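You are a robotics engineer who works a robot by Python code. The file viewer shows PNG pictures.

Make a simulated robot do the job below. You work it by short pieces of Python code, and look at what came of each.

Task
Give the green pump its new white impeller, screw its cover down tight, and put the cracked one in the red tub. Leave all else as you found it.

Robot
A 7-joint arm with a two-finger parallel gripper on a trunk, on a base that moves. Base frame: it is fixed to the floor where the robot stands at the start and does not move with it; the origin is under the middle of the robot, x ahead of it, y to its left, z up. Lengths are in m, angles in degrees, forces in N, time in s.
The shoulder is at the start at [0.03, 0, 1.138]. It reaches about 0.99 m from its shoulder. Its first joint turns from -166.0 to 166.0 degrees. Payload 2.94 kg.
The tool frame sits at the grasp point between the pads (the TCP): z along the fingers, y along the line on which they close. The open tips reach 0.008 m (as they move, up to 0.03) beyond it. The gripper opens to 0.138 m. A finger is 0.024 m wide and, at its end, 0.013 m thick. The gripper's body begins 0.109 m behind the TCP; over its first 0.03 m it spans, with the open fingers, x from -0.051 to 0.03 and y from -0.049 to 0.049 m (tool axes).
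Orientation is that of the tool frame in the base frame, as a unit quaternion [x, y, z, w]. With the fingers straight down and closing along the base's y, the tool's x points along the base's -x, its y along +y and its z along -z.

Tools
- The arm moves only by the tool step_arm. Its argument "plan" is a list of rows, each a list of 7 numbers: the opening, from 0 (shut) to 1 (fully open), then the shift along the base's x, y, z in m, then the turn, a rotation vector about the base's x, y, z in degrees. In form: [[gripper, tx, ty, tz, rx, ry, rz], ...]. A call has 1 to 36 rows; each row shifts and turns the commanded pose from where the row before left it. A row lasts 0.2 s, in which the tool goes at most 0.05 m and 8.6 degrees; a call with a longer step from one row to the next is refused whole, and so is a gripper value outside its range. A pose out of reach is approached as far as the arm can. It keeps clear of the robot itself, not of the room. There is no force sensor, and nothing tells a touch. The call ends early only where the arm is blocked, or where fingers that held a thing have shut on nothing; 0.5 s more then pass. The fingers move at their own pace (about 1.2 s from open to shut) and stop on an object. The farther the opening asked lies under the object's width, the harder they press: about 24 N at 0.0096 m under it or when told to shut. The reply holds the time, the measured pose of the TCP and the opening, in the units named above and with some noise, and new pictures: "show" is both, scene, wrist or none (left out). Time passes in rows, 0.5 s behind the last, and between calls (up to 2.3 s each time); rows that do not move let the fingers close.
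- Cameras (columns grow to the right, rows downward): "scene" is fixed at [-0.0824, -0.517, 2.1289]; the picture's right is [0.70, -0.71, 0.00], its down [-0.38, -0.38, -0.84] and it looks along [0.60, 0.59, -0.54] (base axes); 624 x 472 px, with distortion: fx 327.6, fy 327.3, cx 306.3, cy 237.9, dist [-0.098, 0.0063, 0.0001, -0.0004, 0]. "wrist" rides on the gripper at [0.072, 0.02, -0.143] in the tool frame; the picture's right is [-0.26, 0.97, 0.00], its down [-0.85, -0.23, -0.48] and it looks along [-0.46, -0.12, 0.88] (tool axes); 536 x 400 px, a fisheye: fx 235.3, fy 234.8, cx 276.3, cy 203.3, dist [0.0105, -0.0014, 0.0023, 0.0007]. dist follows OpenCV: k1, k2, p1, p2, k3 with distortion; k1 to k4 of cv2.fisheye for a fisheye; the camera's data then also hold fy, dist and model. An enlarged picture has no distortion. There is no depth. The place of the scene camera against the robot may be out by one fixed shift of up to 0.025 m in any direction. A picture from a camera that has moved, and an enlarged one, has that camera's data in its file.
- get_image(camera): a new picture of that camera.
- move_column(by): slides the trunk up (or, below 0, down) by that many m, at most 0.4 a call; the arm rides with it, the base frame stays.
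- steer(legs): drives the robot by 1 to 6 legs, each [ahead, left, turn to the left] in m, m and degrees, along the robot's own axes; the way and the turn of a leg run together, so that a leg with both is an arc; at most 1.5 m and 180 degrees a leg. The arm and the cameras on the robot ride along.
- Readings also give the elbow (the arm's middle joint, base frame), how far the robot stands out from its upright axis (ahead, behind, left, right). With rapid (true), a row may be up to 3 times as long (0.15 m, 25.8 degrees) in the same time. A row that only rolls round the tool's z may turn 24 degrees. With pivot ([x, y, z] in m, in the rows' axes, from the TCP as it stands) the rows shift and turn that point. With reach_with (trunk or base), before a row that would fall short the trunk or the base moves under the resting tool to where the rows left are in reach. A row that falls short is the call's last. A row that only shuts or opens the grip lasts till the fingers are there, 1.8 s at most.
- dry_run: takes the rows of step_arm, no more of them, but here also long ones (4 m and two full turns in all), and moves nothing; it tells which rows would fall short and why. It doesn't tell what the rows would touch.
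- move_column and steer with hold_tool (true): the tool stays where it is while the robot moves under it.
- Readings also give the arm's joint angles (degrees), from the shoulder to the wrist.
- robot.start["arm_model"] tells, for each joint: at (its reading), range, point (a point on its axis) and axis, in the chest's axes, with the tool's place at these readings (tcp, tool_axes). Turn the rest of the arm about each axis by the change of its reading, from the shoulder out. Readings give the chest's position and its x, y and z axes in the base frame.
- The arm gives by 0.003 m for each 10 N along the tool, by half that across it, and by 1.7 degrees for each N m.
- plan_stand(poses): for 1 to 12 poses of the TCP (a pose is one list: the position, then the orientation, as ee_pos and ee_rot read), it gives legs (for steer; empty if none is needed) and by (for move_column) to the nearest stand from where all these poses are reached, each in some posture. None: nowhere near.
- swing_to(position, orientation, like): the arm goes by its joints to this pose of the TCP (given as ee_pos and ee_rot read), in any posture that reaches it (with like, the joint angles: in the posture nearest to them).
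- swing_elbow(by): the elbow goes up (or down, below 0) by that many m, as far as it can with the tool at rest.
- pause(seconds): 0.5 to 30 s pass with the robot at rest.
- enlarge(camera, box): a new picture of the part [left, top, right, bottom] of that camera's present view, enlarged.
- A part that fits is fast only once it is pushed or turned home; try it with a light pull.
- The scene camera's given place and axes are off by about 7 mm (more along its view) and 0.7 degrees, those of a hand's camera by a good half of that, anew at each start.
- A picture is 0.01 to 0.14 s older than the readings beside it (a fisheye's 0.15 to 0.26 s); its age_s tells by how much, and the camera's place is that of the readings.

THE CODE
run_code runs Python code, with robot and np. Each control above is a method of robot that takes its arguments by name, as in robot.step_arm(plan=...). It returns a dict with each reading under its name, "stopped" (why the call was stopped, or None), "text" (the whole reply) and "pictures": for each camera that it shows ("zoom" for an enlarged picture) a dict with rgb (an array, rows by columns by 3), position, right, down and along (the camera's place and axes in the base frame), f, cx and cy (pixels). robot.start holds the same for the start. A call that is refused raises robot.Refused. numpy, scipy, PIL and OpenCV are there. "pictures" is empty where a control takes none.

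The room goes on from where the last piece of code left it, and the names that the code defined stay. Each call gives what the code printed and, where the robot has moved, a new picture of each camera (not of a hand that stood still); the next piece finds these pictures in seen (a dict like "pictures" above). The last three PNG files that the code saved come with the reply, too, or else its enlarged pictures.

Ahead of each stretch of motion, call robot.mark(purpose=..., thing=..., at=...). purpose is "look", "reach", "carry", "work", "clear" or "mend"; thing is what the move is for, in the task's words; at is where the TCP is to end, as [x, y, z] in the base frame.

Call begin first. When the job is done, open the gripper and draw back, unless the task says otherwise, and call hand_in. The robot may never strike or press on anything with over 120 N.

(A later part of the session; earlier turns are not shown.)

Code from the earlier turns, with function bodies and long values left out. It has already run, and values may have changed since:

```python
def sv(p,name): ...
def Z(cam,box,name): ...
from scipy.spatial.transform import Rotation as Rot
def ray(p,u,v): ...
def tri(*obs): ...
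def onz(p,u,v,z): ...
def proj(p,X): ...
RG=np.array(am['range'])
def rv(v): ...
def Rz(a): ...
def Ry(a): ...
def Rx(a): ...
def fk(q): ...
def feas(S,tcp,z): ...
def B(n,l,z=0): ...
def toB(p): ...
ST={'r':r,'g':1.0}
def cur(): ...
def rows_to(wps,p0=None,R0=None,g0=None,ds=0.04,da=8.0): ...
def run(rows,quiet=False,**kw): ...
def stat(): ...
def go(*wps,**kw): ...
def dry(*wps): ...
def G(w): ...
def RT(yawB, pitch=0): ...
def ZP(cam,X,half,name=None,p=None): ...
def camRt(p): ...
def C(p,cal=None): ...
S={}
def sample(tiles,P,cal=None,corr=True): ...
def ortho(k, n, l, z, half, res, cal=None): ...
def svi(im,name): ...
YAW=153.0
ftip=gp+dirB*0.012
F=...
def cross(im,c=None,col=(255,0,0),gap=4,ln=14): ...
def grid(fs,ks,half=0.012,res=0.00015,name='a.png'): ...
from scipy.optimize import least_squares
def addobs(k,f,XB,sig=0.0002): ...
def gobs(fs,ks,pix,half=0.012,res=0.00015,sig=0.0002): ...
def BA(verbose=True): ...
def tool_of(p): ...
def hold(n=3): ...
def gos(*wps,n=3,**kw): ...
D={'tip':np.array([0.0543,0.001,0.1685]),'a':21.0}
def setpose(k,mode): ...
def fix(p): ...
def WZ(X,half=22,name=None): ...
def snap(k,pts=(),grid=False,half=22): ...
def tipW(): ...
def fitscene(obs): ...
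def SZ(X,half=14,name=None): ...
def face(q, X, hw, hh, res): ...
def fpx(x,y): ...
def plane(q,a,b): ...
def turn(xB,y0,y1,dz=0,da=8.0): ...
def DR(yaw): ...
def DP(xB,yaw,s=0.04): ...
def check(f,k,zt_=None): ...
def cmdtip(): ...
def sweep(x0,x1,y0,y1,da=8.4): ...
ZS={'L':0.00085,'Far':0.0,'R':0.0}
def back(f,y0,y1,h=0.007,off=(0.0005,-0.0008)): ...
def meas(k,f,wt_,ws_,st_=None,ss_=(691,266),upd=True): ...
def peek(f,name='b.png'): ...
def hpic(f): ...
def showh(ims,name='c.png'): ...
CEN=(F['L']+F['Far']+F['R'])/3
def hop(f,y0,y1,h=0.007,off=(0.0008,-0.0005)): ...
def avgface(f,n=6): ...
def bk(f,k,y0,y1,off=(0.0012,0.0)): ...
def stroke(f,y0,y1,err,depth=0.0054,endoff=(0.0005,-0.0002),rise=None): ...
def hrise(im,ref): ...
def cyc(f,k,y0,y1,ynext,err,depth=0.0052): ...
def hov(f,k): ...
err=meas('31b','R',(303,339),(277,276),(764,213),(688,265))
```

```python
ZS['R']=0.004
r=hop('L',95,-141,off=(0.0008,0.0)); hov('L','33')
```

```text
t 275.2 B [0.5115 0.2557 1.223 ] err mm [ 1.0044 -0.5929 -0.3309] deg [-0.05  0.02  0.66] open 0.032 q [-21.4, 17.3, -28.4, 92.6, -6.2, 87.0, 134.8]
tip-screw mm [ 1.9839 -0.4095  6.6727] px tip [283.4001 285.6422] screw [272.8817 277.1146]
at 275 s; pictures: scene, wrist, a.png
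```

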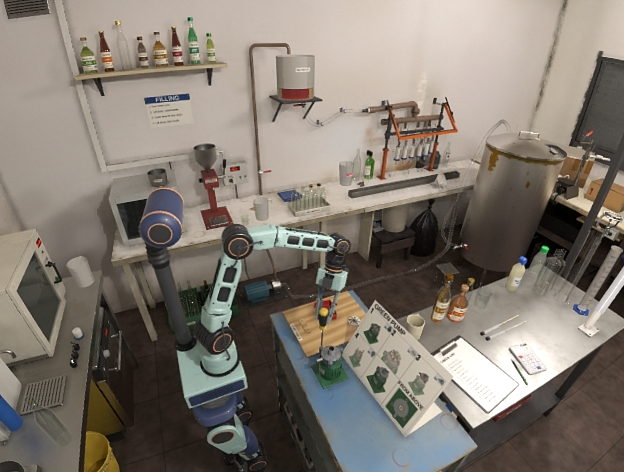

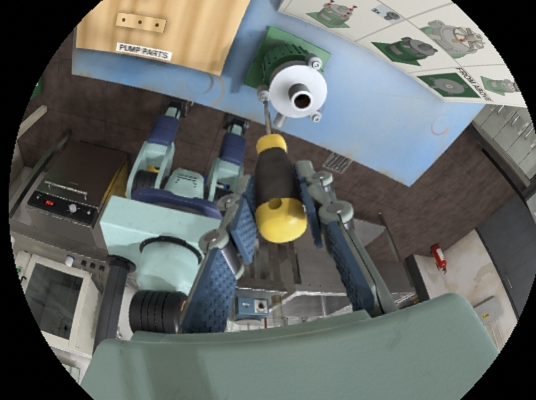

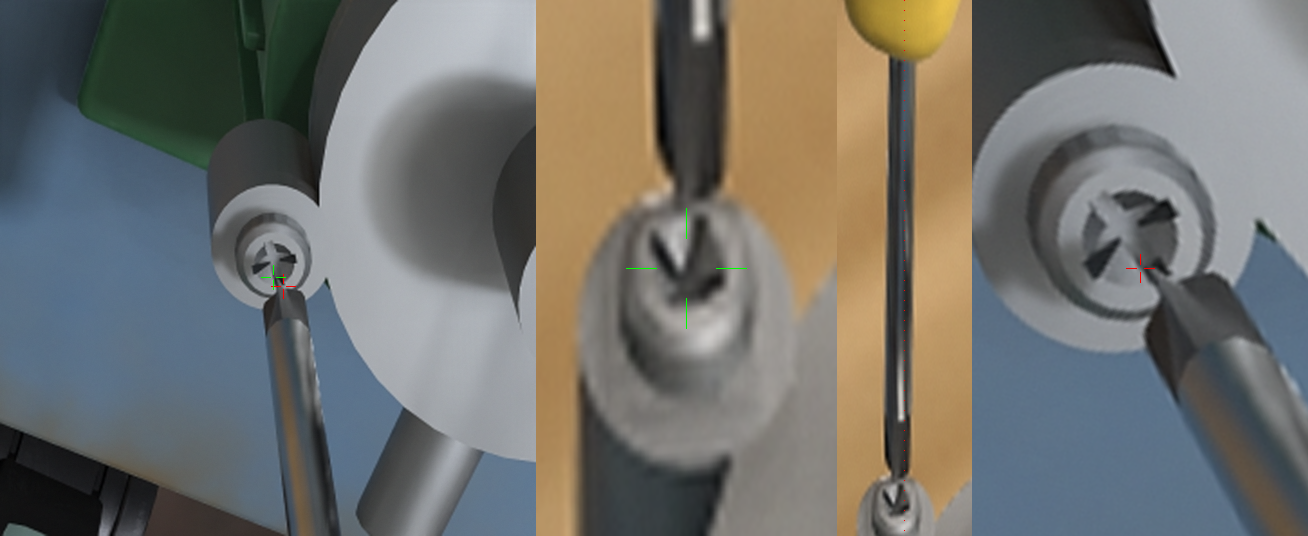

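```python
err=meas('33','L',(283,285),(274,263),(692,198),(689,265))
robot.mark(purpose='work',thing='unscrew the first cover screw',at=DP(F['L'],123)[0].tolist())
cyc('L','34',-141,140,-130,err,depth=0.0052)
```

```text
tip rel mm [-0.0673 -0.9219  6.3688] miss 0.28 tool tip [0.0571 0.0013 0.1709] was [0.0571 0.0015 0.1706] reading shift [-1.8821 -0.6159  0.    ]
a 20.612005612197564 true-cmd mm [-0.6994 -1.0276 -0.3273]
t 283.7 B [0.5092 0.2449 1.2141] err mm [-0.8579 -1.0875  1.8821] deg [0.37 0.17 0.32] open 0.032 q [-111.2, -49.8, -90.8, 90.1, -31.1, 98.8, -117.9]
rise [(1.68, 0.97), (0.0, 1.0)] assumed 0.0016805555555555556
t 291.8 B [0.5096 0.2552 1.2244] err mm [-0.9771 -1.3155  0.9821] deg [ 0.07 -0.06  0.59] open 0.032 q [-22.7, 14.9, -27.1, 95.5, -9.5, 84.0, 127.3]
tip-screw mm [ 0.9164 -1.3613  6.9727] px tip [282.7373 295.8312] screw [268.7508 274.6097]
at 292 s; pictures: scene, wrist, b.png, a.png
```

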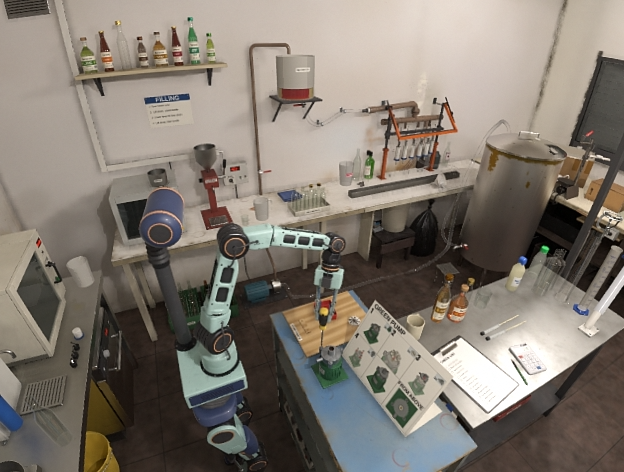

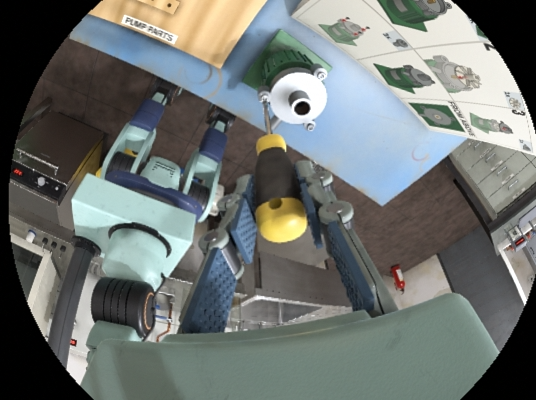

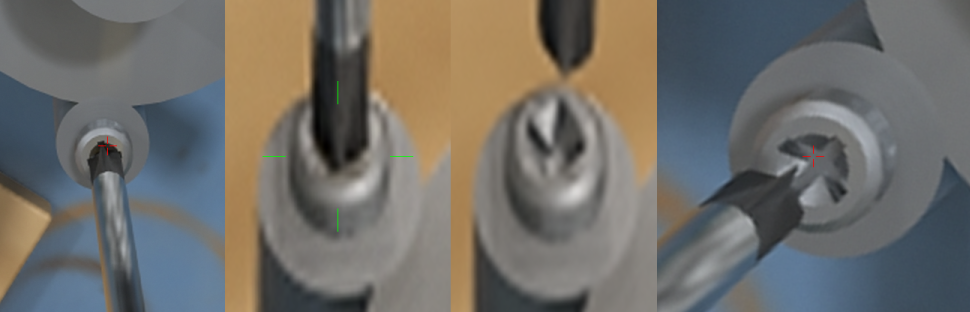

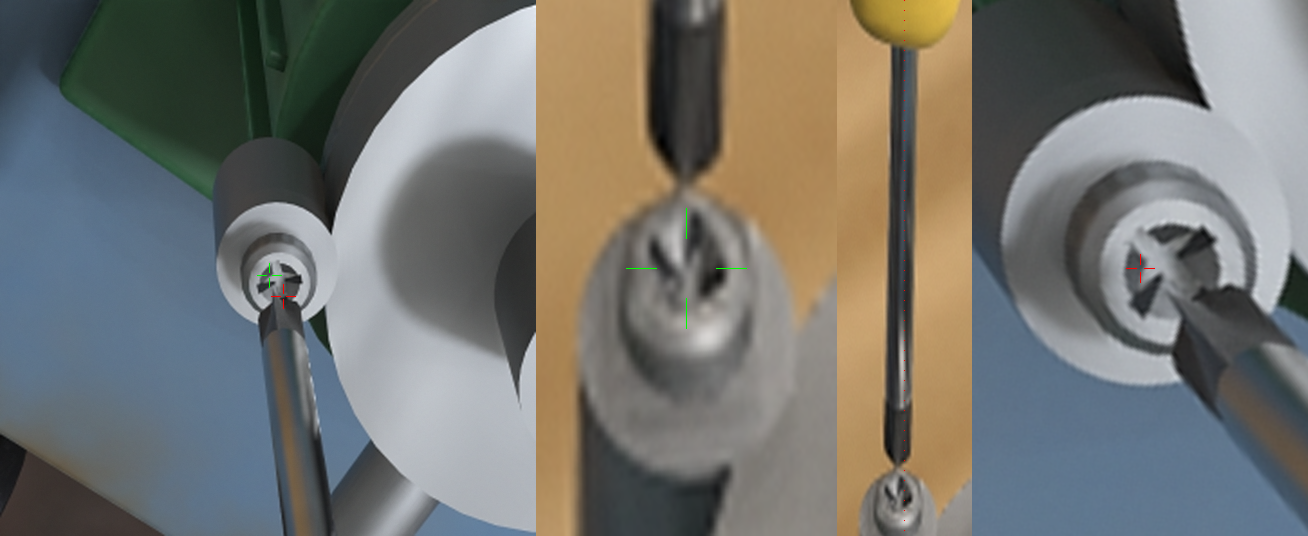

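```python
err=meas('34b','L',(278,293),(279,283),(685,177),(689,265))
cyc('L','35',-130,105,-165,err,depth=0.0052)
```

```text
tip rel mm [0.4106 1.0117 5.6205] miss 0.42 tool tip [0.0576 0.0005 0.1722] was [0.0571 0.0013 0.1709] reading shift [0.1578 1.8646 0.    ]
a 20.60029963062791 true-cmd mm [-0.1303  0.4985  0.973 ]
t 299.2 B [0.5052 0.2439 1.2159] err mm [-0.2693 -0.3265  1.6754] deg [0.66 0.39 0.57] open 0.0316 q [-98.4, -44.1, -89.1, 98.2, -23.0, 85.0, -92.4]
rise [(2.32, 0.91), (0.0, 1.0)] assumed 0.0023333333333333335
t 307.5 B [0.5124 0.2522 1.2274] err mm [ 0.3842 -0.1313  1.9754] deg [-0.    0.21  0.46] open 0.0316 q [-18.8, 21.4, -32.7, 87.6, 2.0, 92.8, 150.5]
tip-screw mm [ 0.9897 -0.2826  8.0003] px tip [276.6318 293.5883] screw [271.9931 276.2592]
at 308 s; pictures: scene, wrist, b.png, a.png
```

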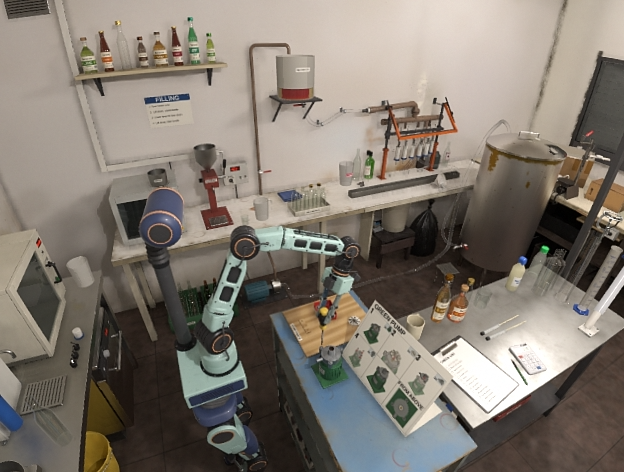

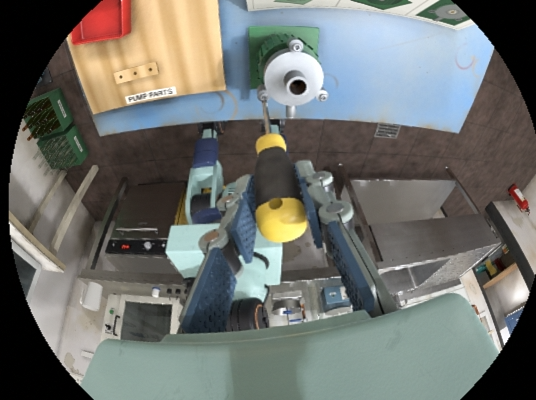

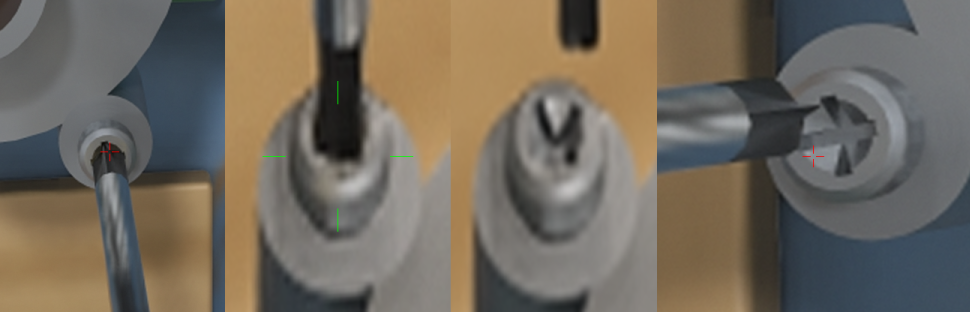

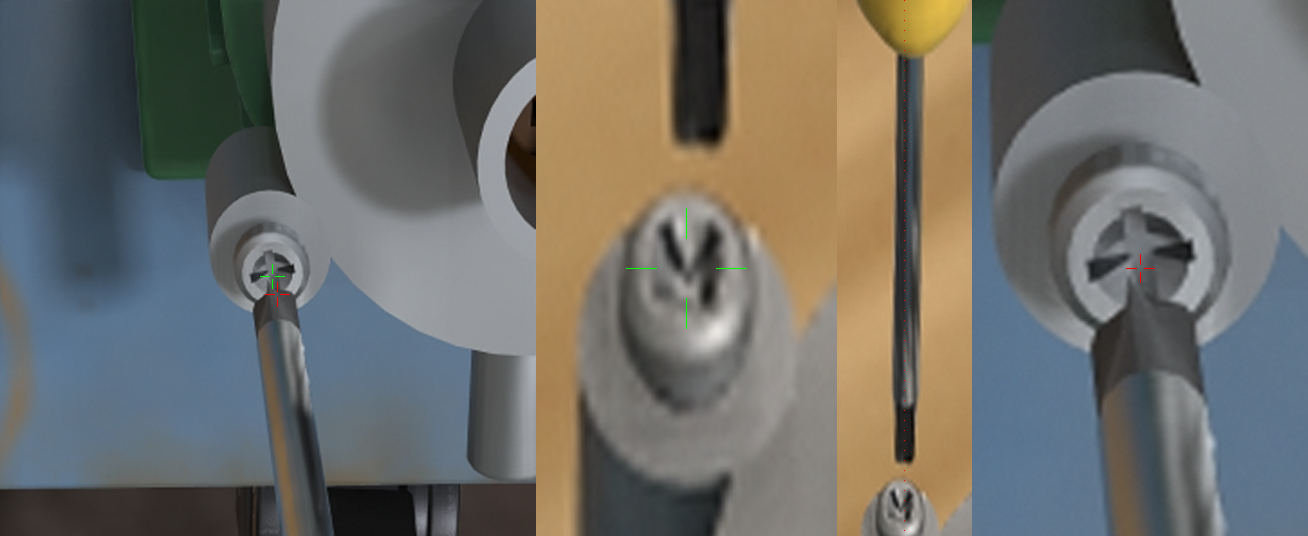

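```python
err=meas('35b','L',(273,286),(272,272),(699,141),(689,265))
g1=WZ(cur()[0],50)
cyc('L','36',-165,115,-155,err,depth=0.0054)
svi(np.hstack([g1['rgb'],WZ(cur()[0],50)['rgb']]),'c.png')
```

```text
tip rel mm [1.4237 0.4289 8.4258] miss 0.55 tool tip [0.0585 0.0001 0.1714] was [0.0576 0.0005 0.1722] reading shift [-0.5991  0.0166  0.    ]
a 21.00373375696996 true-cmd mm [-0.8136 -0.257   1.9958]
t 316.2 B [0.5063 0.2428 1.2165] err mm [-1.0916 -0.2566  2.1709] deg [0.17 0.18 0.9 ] open 0.0316 q [-102.4, -48.4, -87.8, 95.3, -27.4, 90.6, -97.9]
rise [(3.2, 0.93), (0.0, 1.0)] assumed 0.0031111111111111114
t 324.2 B [0.513  0.2532 1.2276] err mm [ 0.8313 -0.2025  1.8709] deg [-0.13 -0.06  0.62] open 0.0316 q [-20.8, 20.4, -32.2, 88.8, -1.2, 91.1, 143.4]
tip-screw mm [ 2.3724 -0.2794  7.8609] px tip [281.3595 288.0588] screw [274.1031 280.374 ]
at 324 s; pictures: scene, wrist, b.png, a.png, c.png
```

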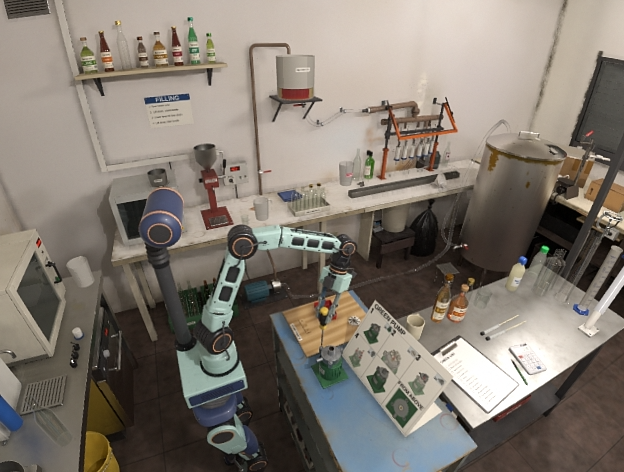

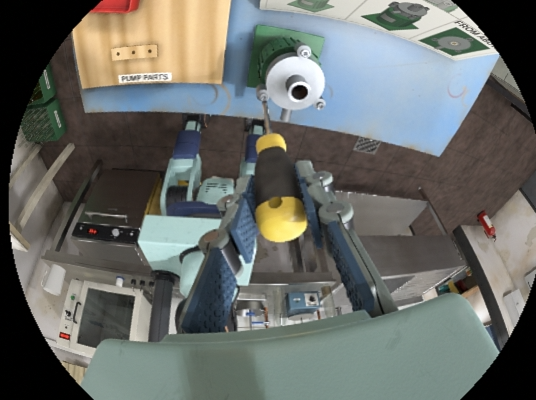

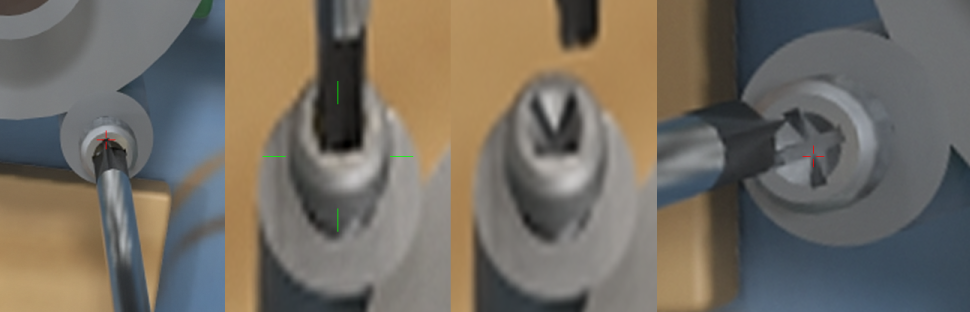

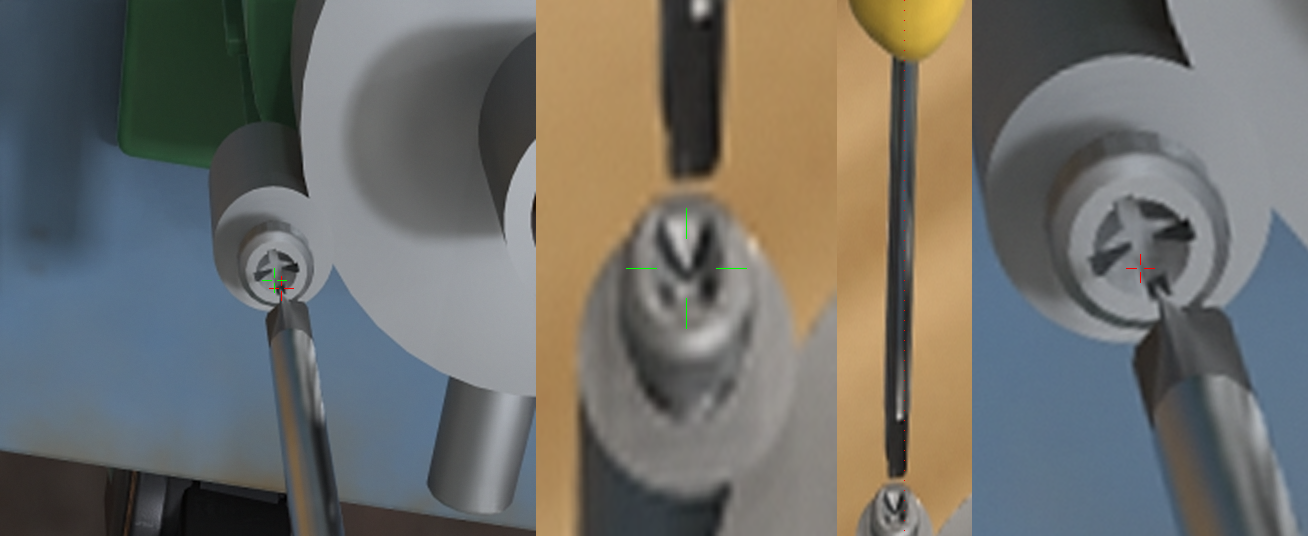

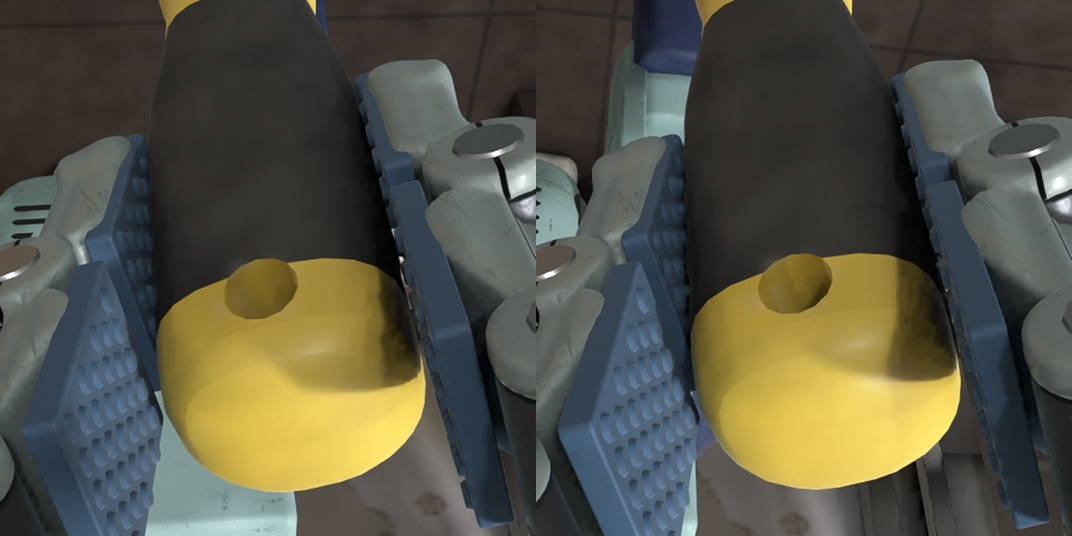

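```python
err=meas('36b','L',(285,298),(276,272),(693,177),(689,265)); D['a']=19.5; D['b']=0.3
cyc('L','37',-155,125,35,err,depth=0.0054)
```

```text
tip rel mm [-0.071  -0.8633  8.0226] miss 0.05 tool tip [0.0572 0.0001 0.1717] was [0.0585 0.0001 0.1714] reading shift [-1.2071  0.0943  0.    ]
a 20.52234335298178 true-cmd mm [-0.0277 -0.1983  1.86  ]
t 332.5 B [0.5065 0.2477 1.2168] err mm [-0.7655 -0.6857  1.6931] deg [0.04 0.34 0.98] open 0.0316 q [-106.8, -40.0, -96.8, 93.8, -21.9, 90.2, -112.7]
rise [(4.16, 0.91), (0.0, 1.0)] assumed 0.003888888888888889
t 336.1 B [0.5031 0.2516 1.2274] err mm [1.4697 0.2121 0.8931] deg [0.07 0.03 1.19] open 0.0316 q [-50.7, -14.4, -63.2, 116.8, 2.0, 56.5, -49.8]
tip-screw mm [2.2849 0.9609 6.8912] px tip [275.1565 308.4289] screw [271.5715 270.5447]
at 336 s; pictures: scene, wrist, b.png, a.png
```

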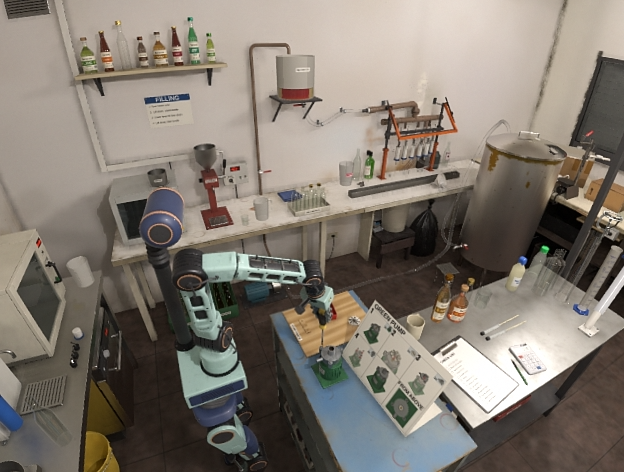

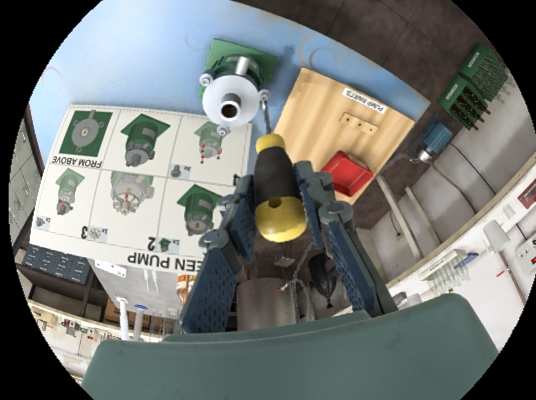

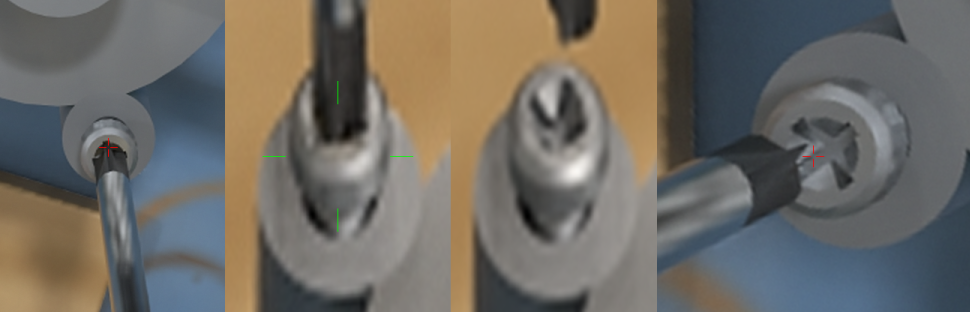

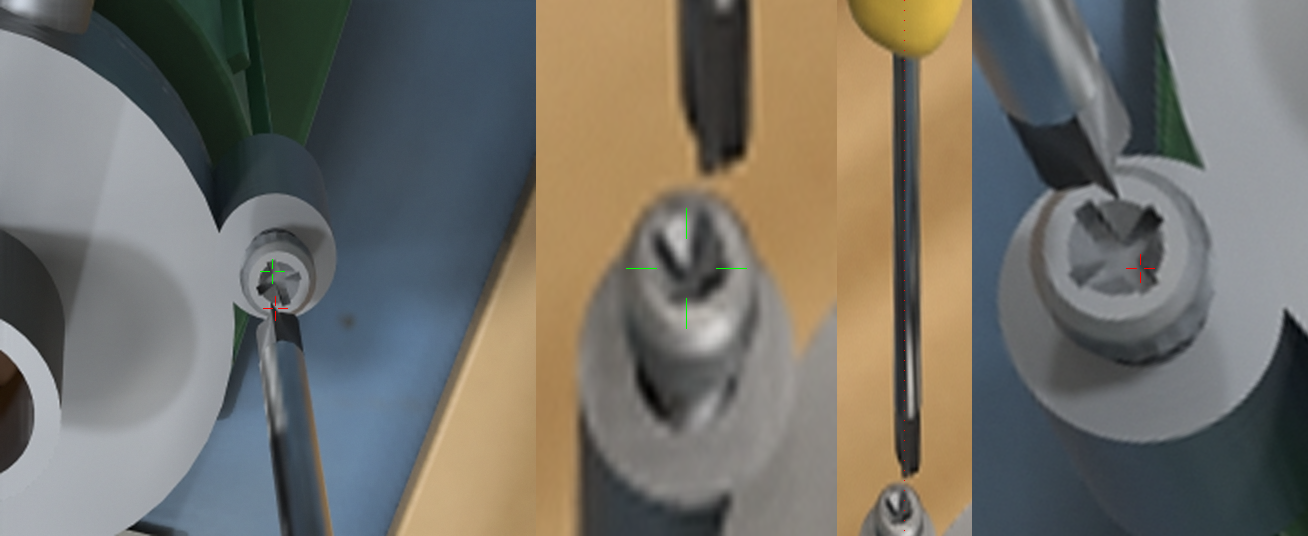

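```python
err=meas('37b','L',(276,311),(279,283),(716,166),(692,262))
cyc('L','38',40,145,None,err,depth=0.005)
```

```text
tip rel mm [ 1.6945 -0.3397  6.7765] miss 0.64 tool tip [ 0.0565 -0.0001  0.1721] was [0.0572 0.0001 0.1717] reading shift [-1.2661 -1.5633  0.    ]
a 19.25980935721638 true-cmd mm [-0.1865 -0.5883  0.8908]
t 340.1 B [0.5089 0.2504 1.2174] err mm [ 1.5254 -0.3776  1.4714] deg [0.12 0.48 0.89] open 0.0316 q [-113.2, -42.9, -97.0, 90.3, -27.2, 97.0, -127.0]
rise [(3.68, 0.92), (0.0, 1.0)] assumed 0.004180555555555556
at 341 s; pictures: scene, wrist, b.png
```

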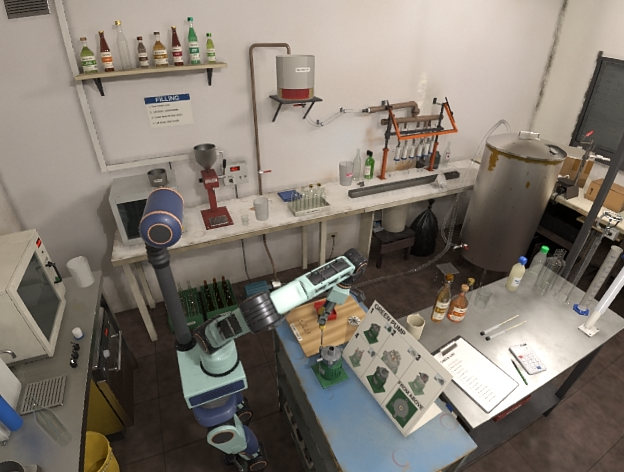

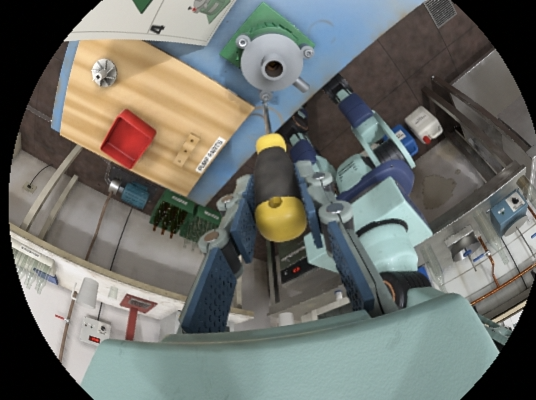

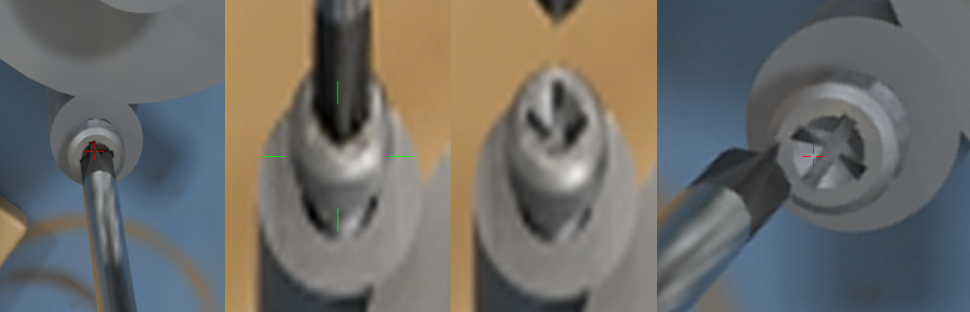

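```python
def chest(): 
    r=ST['r']; return np.array(r['chest position']),np.array(r['chest axes']).T
def ik(p,R,like):
    c,Rc=chest(); like=np.array(like,float)
    def res(q):
        pf,Rf,_=fk(q); return np.concatenate([(c+Rc@pf-p)*1e3,np.degrees(Rot.from_matrix(Rc@Rf@R.T).as_rotvec())*5,(q-like)*0.02])
    s=least_squares(res,np.clip(like,RG[:,0]+.1,RG[:,1]-.1),bounds=(RG[:,0],RG[:,1])); return s.x,np.linalg.norm(s.fun[:6])
def simj(q0,q1,tip):
    c,Rc=chest()
    for s in np.linspace(0,1,11):
        pf,Rf,P=fk(q0+(q1-q0)*s); print(round(s,1),'tcp',toB(c+Rc@pf),'tip',toB(c+Rc@(pf+Rf@tip)),'elbow',toB(c+Rc@P[3]))
RS2=RT(YAW,66); ft=ftip+[0.012,-0.009,0]; ft[2]=0.9235; pS2=B(*ft)-RS2[:,2]*0.028
w1=DP([0.49,0.31,1.11],140)
qa,e=ik(w1[0],w1[1],ST['r']['joint angles']);print(qa,e)
qb,e=ik(pS2+[0,0,0.12],RS2,[-13,40,23,128,-122,70,-10]);print(qb,e)
simj(qa,qb,D['tip'])
dry(w1,(pS2+[0,0,0.1],RS2,None),(pS2,RS2,None))
```

```text
[-111.9812  -34.8149  -91.0145   88.0319  -17.7378  100.1201 -117.982 ] 0.001271098775728006
[ -13.9103   36.159    22.6001  133.102  -114.8403   71.719   -18.6727] 0.0018648947191822493
0.0 tcp [0.4919 0.3071 1.2911] tip [0.49 0.31 1.11] elbow [0.2255 0.1451 1.5135]
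0.1 tcp [0.4901 0.2831 1.3146] tip [0.5142 0.2344 1.1418] elbow [0.1836 0.1718 1.5398]
0.2 tcp [0.4936 0.2662 1.3389] tip [0.5365 0.1686 1.1925] elbow [0.1528 0.2093 1.5597]
0.3 tcp [0.5033 0.2592 1.3616] tip [0.5583 0.1234 1.2552] elbow [0.1359 0.2536 1.5727]
0.4 tcp [0.5207 0.2639 1.3767] tip [0.5844 0.1054 1.3167] elbow [0.1341 0.2997 1.5787]
0.5 tcp [0.5462 0.2792 1.3766] tip [0.62   0.1145 1.3608] elbow [0.1473 0.343  1.5779]
0.6 tcp [0.5778 0.3014 1.3543] tip [0.666  0.1442 1.3722] elbow [0.1738 0.3789 1.5707]
0.7 tcp [0.6093 0.3258 1.3059] tip [0.717  0.1846 1.3411] elbow [0.2105 0.4039 1.5576]
0.8 tcp [0.6317 0.3499 1.2331] tip [0.7612 0.2279 1.2668] elbow [0.2537 0.4153 1.5393]
0.9 tcp [0.6358 0.3747 1.1447] tip [0.7847 0.2725 1.159 ] elbow [0.2992 0.412  1.5166]
1.0 tcp [0.6169 0.4052 1.0549] tip [0.7775 0.3234 1.0366] elbow [0.3428 0.394  1.4903]
every row is in reach
at 341 s; pictures: scene, wrist
```

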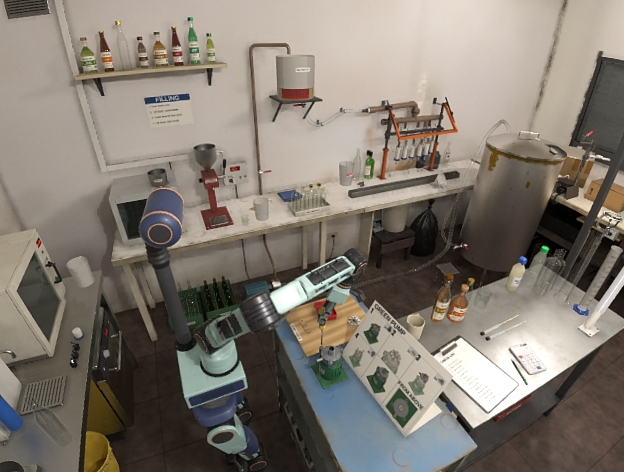

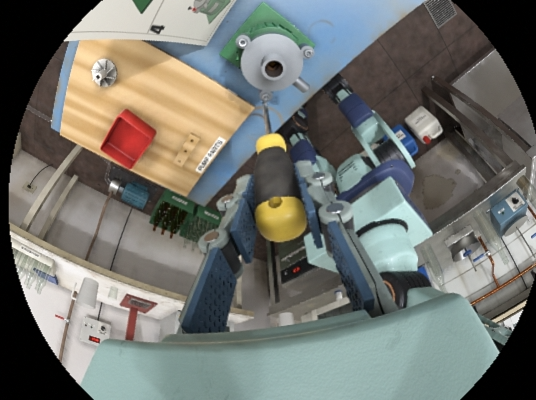

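```python
w1=DP([0.49,0.31,1.09],140); qa,e=ik(w1[0],w1[1],ST['r']['joint angles'])
w2=(B(0.52,0.42,1.17),RT(145,15),None)
qb,e=ik(w2[0],w2[1],[5,15,20,110,-40,70,-90]);print(qb,e)
simj(qa,qb,D['tip'])
```

```text
[   3.4054    3.1591   25.545   116.7865  -17.4845   53.4242 -113.0044] 0.007677941954366026
0.0 tcp [0.4919 0.3071 1.2711] tip [0.49 0.31 1.09] elbow [0.2258 0.1399 1.5102]
0.1 tcp [0.4894 0.3103 1.3056] tip [0.5162 0.3093 1.1265] elbow [0.182  0.1473 1.5275]
0.2 tcp [0.4863 0.3193 1.3326] tip [0.5374 0.3094 1.1591] elbow [0.1443 0.1649 1.5424]
0.3 tcp [0.485  0.3333 1.3492] tip [0.5548 0.3119 1.1835] elbow [0.1152 0.1903 1.5548]
0.4 tcp [0.487  0.3506 1.3536] tip [0.5698 0.317  1.1961] elbow [0.0963 0.2205 1.5646]
0.5 tcp [0.4926 0.3685 1.345 ] tip [0.5834 0.3237 1.1949] elbow [0.0881 0.2522 1.5719]
0.6 tcp [0.501  0.3846 1.3241] tip [0.5954 0.3308 1.1792] elbow [0.0903 0.2822 1.5767]
0.7 tcp [0.5101 0.3974 1.2928] tip [0.6045 0.3375 1.1503] elbow [0.1016 0.3074 1.5793]
0.8 tcp [0.5175 0.4067 1.254 ] tip [0.6091 0.344  1.111 ] elbow [0.12   0.3256 1.5799]
0.9 tcp [0.5211 0.4136 1.2117] tip [0.6081 0.3517 1.0654] elbow [0.1427 0.3349 1.5787]
1.0 tcp [0.52 0.42 1.17] tip [0.6012 0.3632 1.0184] elbow [0.1669 0.3347 1.576 ]
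at 341 s; pictures: none, as the robot has not moved
```

```python
def swing(p,R,like):
    r=robot.swing_to(position=[float(x) for x in p],orientation=[float(x) for x in Rot.from_matrix(R).as_quat()],like=[float(x) for x in like])
    ST['r']=r;ST['p']=np.array(p);ST['R']=R
    if r['stopped']: print(r['text'])
    stat(); return r
robot.mark(purpose='carry',thing='screwdriver, laid aside on the board',at=pS2.tolist())
go(w1,quiet=True); r=swing(w2[0],w2[1],qb)
if not r['stopped'] and abs(r['joint angles'][0])<60:
    r=gos((pS2+[0,0,0.06],RS2,None),(pS2+[0,0,0.012],RS2,None,0.025),n=2)
    X=B(0.61,0.41,0.93); snap('39',pts=[X],half=70); S['39']['tiles']+=[WZ(B(*F['imp'])),WZ(tipW())]
    svi(S['39']['tiles'][0]['rgb'],'a.png'); SZ(X,28,'b.png'); print(toB(tipW()))
```

```text
Traceback (most recent call last):
  File "code66", line 8, in <module>
    go(w1,quiet=True); r=swing(w2[0],w2[1],qb)
                         ~~~~~^^^^^^^^^^^^^^^^
  File "code66", line 3, in swing
    r=robot.swing_to(position=[float(x) for x in p],orientation=[float(x) for x in Rot.from_matrix(R).as_quat()],like=[float(x) for x in like])
Refused: it found no way there; nothing moved
at 342 s; pictures: scene, wrist
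```

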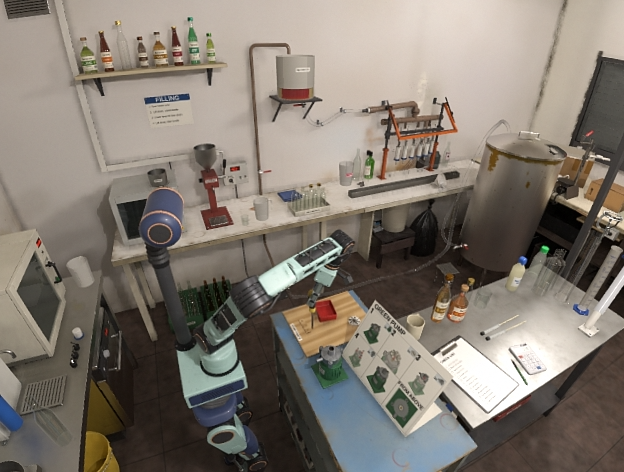

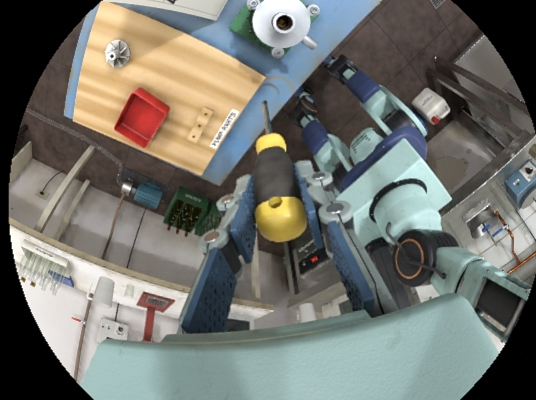

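```python
qa=np.array(ST['r']['joint angles']);print(qa)
for p,yw,pt,like in [((0.54,0.46,1.08),153,55,[-35,25,-5,130,-90,50,-40]),((0.56,0.46,1.12),150,25,[-35,20,-15,120,-20,50,-110])]:
    w2=(B(*p),RT(yw,pt),None); qb,e=ik(w2[0],w2[1],like);print(qb,e); simj(qa,qb,D['tip'])
```

```text
[-112.6  -35.4  -92.3   90.6  -18.7   97.6 -118.9]
[-43.9638  20.5489   2.4538 136.0856 -89.2163  52.6346 -28.9577] 0.00260482705661644
0.0 tcp [0.4931 0.3084 1.2708] tip [0.4908 0.3104 1.0897] elbow [0.2289 0.1428 1.5111]
0.1 tcp [0.4969 0.3039 1.2863] tip [0.5208 0.2692 1.1102] elbow [0.1968 0.1635 1.533 ]
0.2 tcp [0.504  0.3036 1.3008] tip [0.5514 0.2343 1.1404] elbow [0.1702 0.1908 1.5508]
0.3 tcp [0.514  0.3091 1.3127] tip [0.5815 0.2109 1.1764] elbow [0.1505 0.2232 1.5644]
0.4 tcp [0.5265 0.3215 1.3189] tip [0.6111 0.2027 1.2116] elbow [0.1385 0.2588 1.5737]
0.5 tcp [0.5406 0.3407 1.3154] tip [0.6403 0.211  1.2376] elbow [0.1349 0.2956 1.5786]
0.6 tcp [0.5548 0.3651 1.2986] tip [0.6687 0.2344 1.2462] elbow [0.1396 0.3318 1.5792]
0.7 tcp [0.5662 0.3921 1.2655] tip [0.6938 0.2684 1.2304] elbow [0.1522 0.3653 1.5757]
0.8 tcp [0.5708 0.4184 1.2159] tip [0.711  0.3075 1.187 ] elbow [0.1719 0.3944 1.5683]
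0.9 tcp [0.5636 0.4415 1.1522] tip [0.7137 0.3463 1.1173] elbow [0.1976 0.4178 1.5575]
1.0 tcp [0.54 0.46 1.08] tip [0.6945 0.3813 1.0276] elbow [0.2279 0.4341 1.5436]
[ -41.6253   11.8428  -13.8244  118.2848  -29.0844   40.4922 -100.4906] 0.003959570874267771
0.0 tcp [0.4931 0.3084 1.2708] tip [0.4908 0.3104 1.0897] elbow [0.2289 0.1428 1.5111]
0.1 tcp [0.5001 0.3183 1.2917] tip [0.5249 0.3101 1.1125] elbow [0.1978 0.1579 1.5298]
0.2 tcp [0.5075 0.3317 1.3076] tip [0.5559 0.3115 1.1343] elbow [0.1714 0.1789 1.5456]
0.3 tcp [0.5157 0.3483 1.3168] tip [0.5837 0.3158 1.1521] elbow [0.1509 0.2047 1.5585]
0.4 tcp [0.5251 0.367  1.3175] tip [0.6085 0.3232 1.1628] elbow [0.1372 0.2337 1.5684]
0.5 tcp [0.5354 0.3867 1.3084] tip [0.6304 0.3334 1.1637] elbow [0.1307 0.2644 1.5751]
0.6 tcp [0.546  0.406  1.2888] tip [0.6493 0.3456 1.1528] elbow [0.1317 0.2952 1.5787]
0.7 tcp [0.5557 0.4235 1.2589] tip [0.6641 0.3588 1.129 ] elbow [0.1398 0.3243 1.5793]
0.8 tcp [0.5626 0.4383 1.2194] tip [0.6734 0.372  1.0925] elbow [0.1545 0.3503 1.5769]
0.9 tcp [0.5647 0.4503 1.1723] tip [0.6752 0.3849 1.0446] elbow [0.175  0.3717 1.5717]
1.0 tcp [0.56 0.46 1.12] tip [0.6674 0.3981 0.988 ] elbow [0.2002 0.3875 1.564 ]
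at 342 s; pictures: none, as the robot has not moved
```

```python
w2=(B(0.54,0.46,1.08),RT(153,55),None); qb,e=ik(w2[0],w2[1],[-35,25,-5,130,-90,50,-40])
r=swing(w2[0],w2[1],qb)
if not r['stopped'] and abs(r['joint angles'][0])<70:
    r=gos((pS2+[0,0,0.05],RS2,None),(pS2+[0,0,0.012],RS2,None,0.02),n=2)
    X=B(0.61,0.41,0.93); snap('39',pts=[X],half=70); S['39']['tiles']+=[WZ(B(*F['imp'])),WZ(tipW())]
    svi(S['39']['tiles'][0]['rgb'],'a.png'); SZ(X,28,'b.png'); print(toB(tipW()))
```

```text
Traceback (most recent call last):
  File "code68", line 3, in <module>
    r=swing(w2[0],w2[1],qb)
  File "code66", line 3, in swing
    r=robot.swing_to(position=[float(x) for x in p],orientation=[float(x) for x in Rot.from_matrix(R).as_quat()],like=[float(x) for x in like])
Refused: it found no way there; nothing moved
at 342 s; pictures: scene, wrist
```

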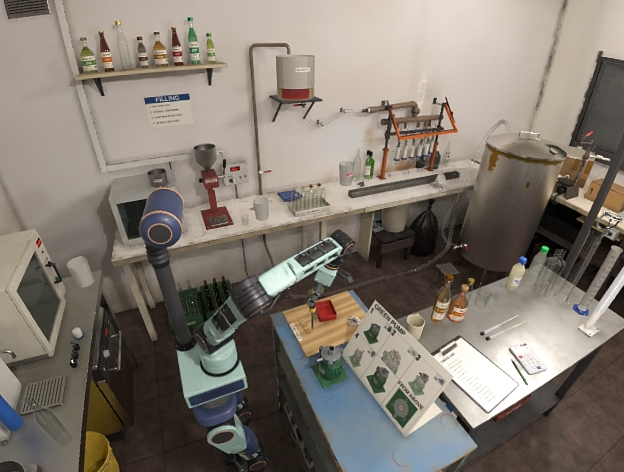

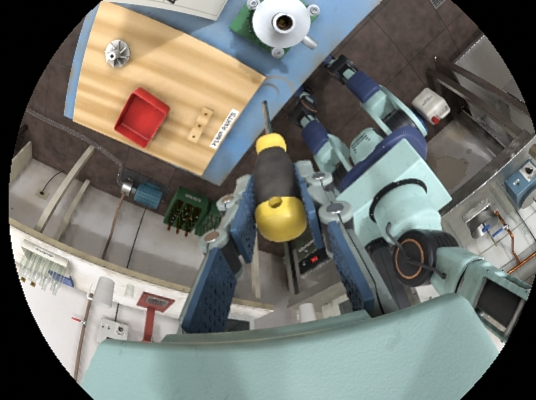

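```python
W=[(B(0.54,0.42,1.12),RT(150,35),None),(pS2+[0,0,0.05],RS2,None)]
dry(*W,(pS2,RS2,None))
r=go(*W); print('elbow',toB(r['elbow']))
if not r['stopped'] and r['elbow'][2]>1.25:
    r=gos((pS2+[0,0,0.012],RS2,None,0.02),n=2)
    X=B(0.61,0.41,0.93); snap('39',pts=[X],half=70); S['39']['tiles']+=[WZ(B(*F['imp'])),WZ(tipW())]
    svi(S['39']['tiles'][0]['rgb'],'a.png'); SZ(X,28,'b.png'); print(toB(tipW()))
```

```text
every row is in reach
t 344.6 B [0.619  0.4063 0.9855] err mm [2.3623 0.3014 0.6114] deg [-0.54  1.02  0.12] open 0.0316 q [-163.8, -70.3, -125.4, 129.0, -136.4, 104.4, -34.5]
elbow [0.449  0.2536 1.3207]
t 345.4 B [0.6188 0.4055 0.946 ] err mm [ 1.8623 -0.3986 -0.8886] deg [-0.73  0.83  0.07] open 0.0316 q [-164.1, -77.3, -127.8, 126.4, -142.4, 107.0, -34.5]
[0.7793 0.3236 0.9277]
at 345 s; pictures: scene, wrist, a.png, b.png
```

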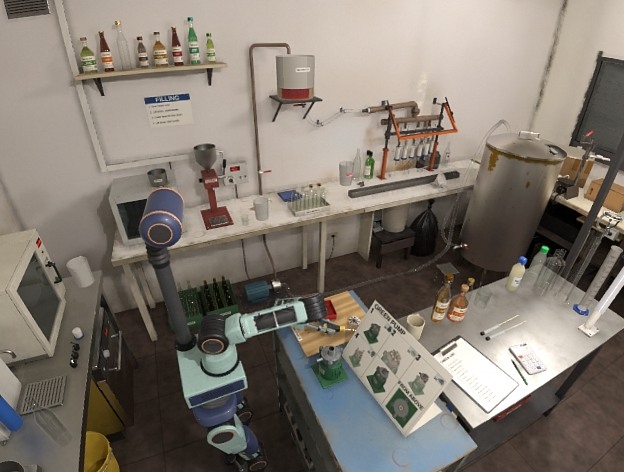

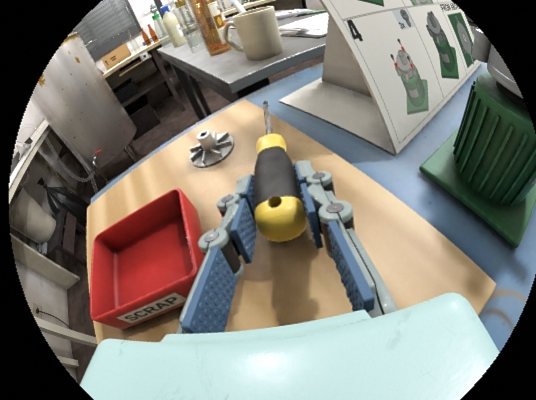

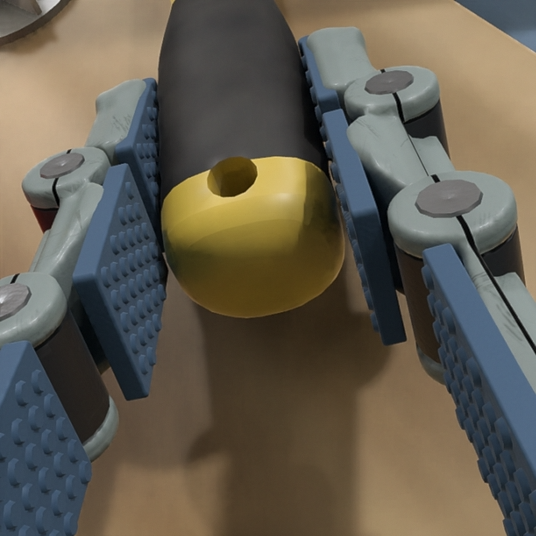

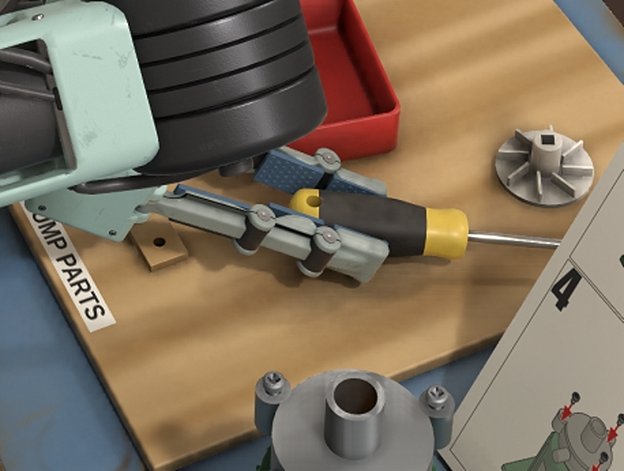

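```python
r=go((pS2+[0,0,0.0012],RS2,None,0.006),quiet=True)
robot.mark(purpose='clear',thing='screwdriver',at=(pS2+[0,0,0.09]).tolist())
r=go((None,None,G(0.048)),(pS2+B(-0.015,0.008,0.09),RT(YAW,55),None))
snap('40',pts=[B(0.61,0.41,0.93),B(0.70,0.36,0.92),B(0.77,0.36,0.92)],half=45)
svi(cross(ortho('40',0.68,0.38,0.924,0.12,0.0004)),'a.png')
qa=np.array(r['joint angles'])
w2=(B(CEN[0],CEN[1],1.16),RT(0,0),None); qb,e=ik(w2[0],w2[1],[15,15,0,105,0,60,-15]);print(qb,e); simj(qa,qb,np.array([0,0,0.03]))
```

```text
t 347.9 B [0.6024 0.4128 1.0228] err mm [ 0.3317 -0.5009 -2.0886] deg [-0.3   0.61  0.55] open 0.048 q [-154.9, -64.5, -110.9, 132.2, -123.7, 96.9, -43.4]
[ 15.1686  10.8549  -0.1488 106.7522   0.0397  62.3831 -14.9678] 0.00040335783364912675
0.0 tcp [0.6031 0.4132 1.0228] tip [0.6249 0.4021 1.0055] elbow [0.4273 0.2135 1.3608]
0.1 tcp [0.6154 0.3138 1.0901] tip [0.6334 0.2987 1.0715] elbow [0.364  0.1448 1.4082]
0.2 tcp [0.597  0.2308 1.1552] tip [0.6114 0.2138 1.1352] elbow [0.2849 0.1071 1.4516]
0.3 tcp [0.5602 0.1743 1.2136] tip [0.5718 0.1566 1.1923] elbow [0.2043 0.1032 1.4898]
0.4 tcp [0.5193 0.147  1.2601] tip [0.5287 0.1293 1.2378] elbow [0.1362 0.1295 1.5218]
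0.5 tcp [0.4864 0.1448 1.2895] tip [0.494  0.1276 1.2661] elbow [0.0915 0.1766 1.5469]
0.6 tcp [0.4692 0.1587 1.2977] tip [0.475  0.1426 1.2731] elbow [0.0759 0.2316 1.5648]
0.7 tcp [0.4688 0.1783 1.2837] tip [0.4725 0.1641 1.2576] elbow [0.0886 0.2808 1.5752]
0.8 tcp [0.4813 0.1957 1.2505] tip [0.4829 0.1847 1.2227] elbow [0.1232 0.3122 1.5782]
0.9 tcp [0.5015 0.2075 1.2056] tip [0.5016 0.2012 1.1763] elbow [0.1687 0.3182 1.5743]
1.0 tcp [0.527  0.2126 1.16  ] tip [0.527  0.2126 1.13  ] elbow [0.2121 0.2967 1.564 ]
at 348 s; pictures: scene, wrist, a.png
```

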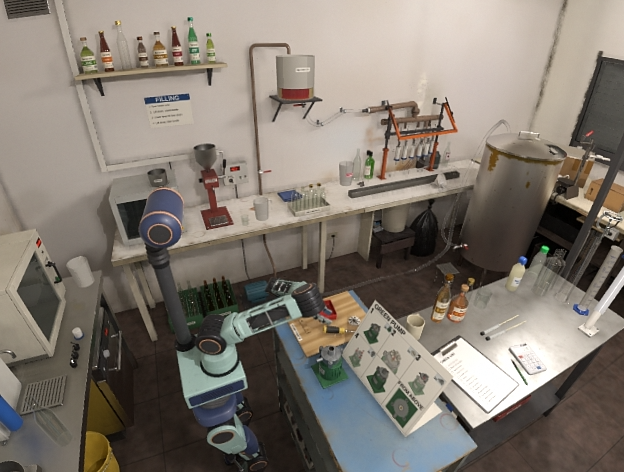

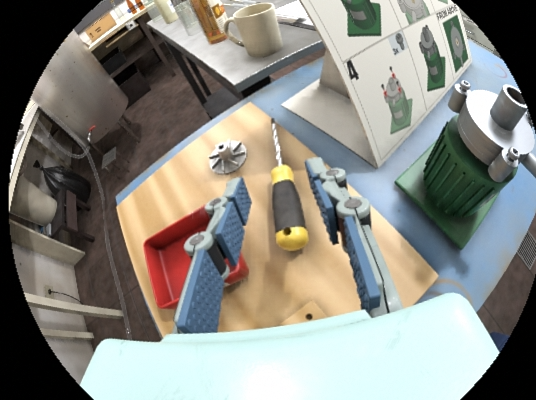

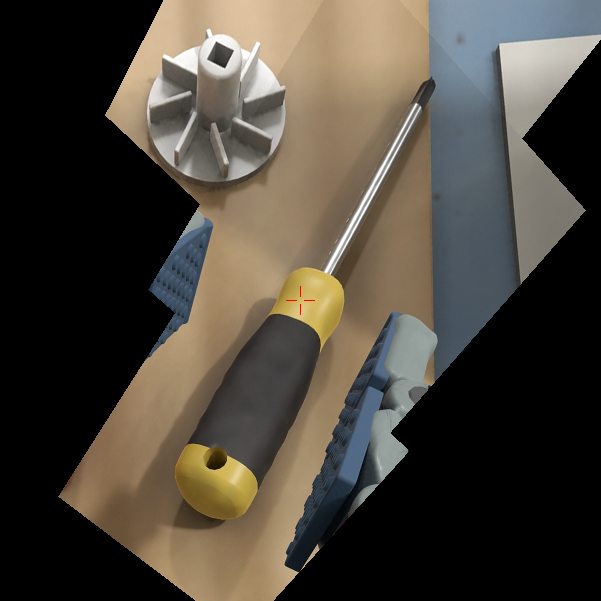

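```python
robot.mark(purpose='reach',thing='pump cover',at=B(CEN[0],CEN[1],1.071).tolist())
r=go((B(0.56,0.38,1.16),RT(100,20),G(0.046)))
try:
    r=swing(w2[0],w2[1],qb)
except robot.Refused as ex:
    print(ex); r=go(w2)
r=gos((B(CEN[0],CEN[1],1.105),RT(0,0),None,0.03))
snap('41',pts=[B(*F[f]) for f in ['L','Far','R']]+[B(CEN[0],CEN[1],1.05)],half=30); S['41']['tiles'].append(WZ(B(*CEN),85))
svi(np.hstack([cross(ortho('41',CEN[0],CEN[1],z,0.065,0.0002)) for z in [1.0308,1.061]]),'a.png')
SZ(B(CEN[0],CEN[1],1.05),20,'b.png');print(CEN)
```

```text
t 350.0 B [0.5613 0.3807 1.1599] err mm [ 1.4174  0.178  -0.1   ] deg [0.19 0.7  0.87] open 0.0451 q [-141.7, -52.4, -89.4, 102.3, -64.8, 99.0, -39.0]
t 355.7 B [0.5272 0.2114 1.16  ] err mm [-0.205  -1.2328  0.    ] deg [0.04 0.23 0.21] open 0.0451 q [14.6, 11.1, -0.8, 106.8, 0.1, 62.4, -15.2]
t 356.8 B [0.5279 0.2137 1.1053] err mm [1.295  0.6672 0.3   ] deg [-0.09  0.13  0.21] open 0.0451 q [14.4, 15.0, -0.8, 111.5, 0.1, 53.6, -15.2]
[0.527  0.2126 1.0358]
at 357 s; pictures: scene, wrist, a.png, b.png
```

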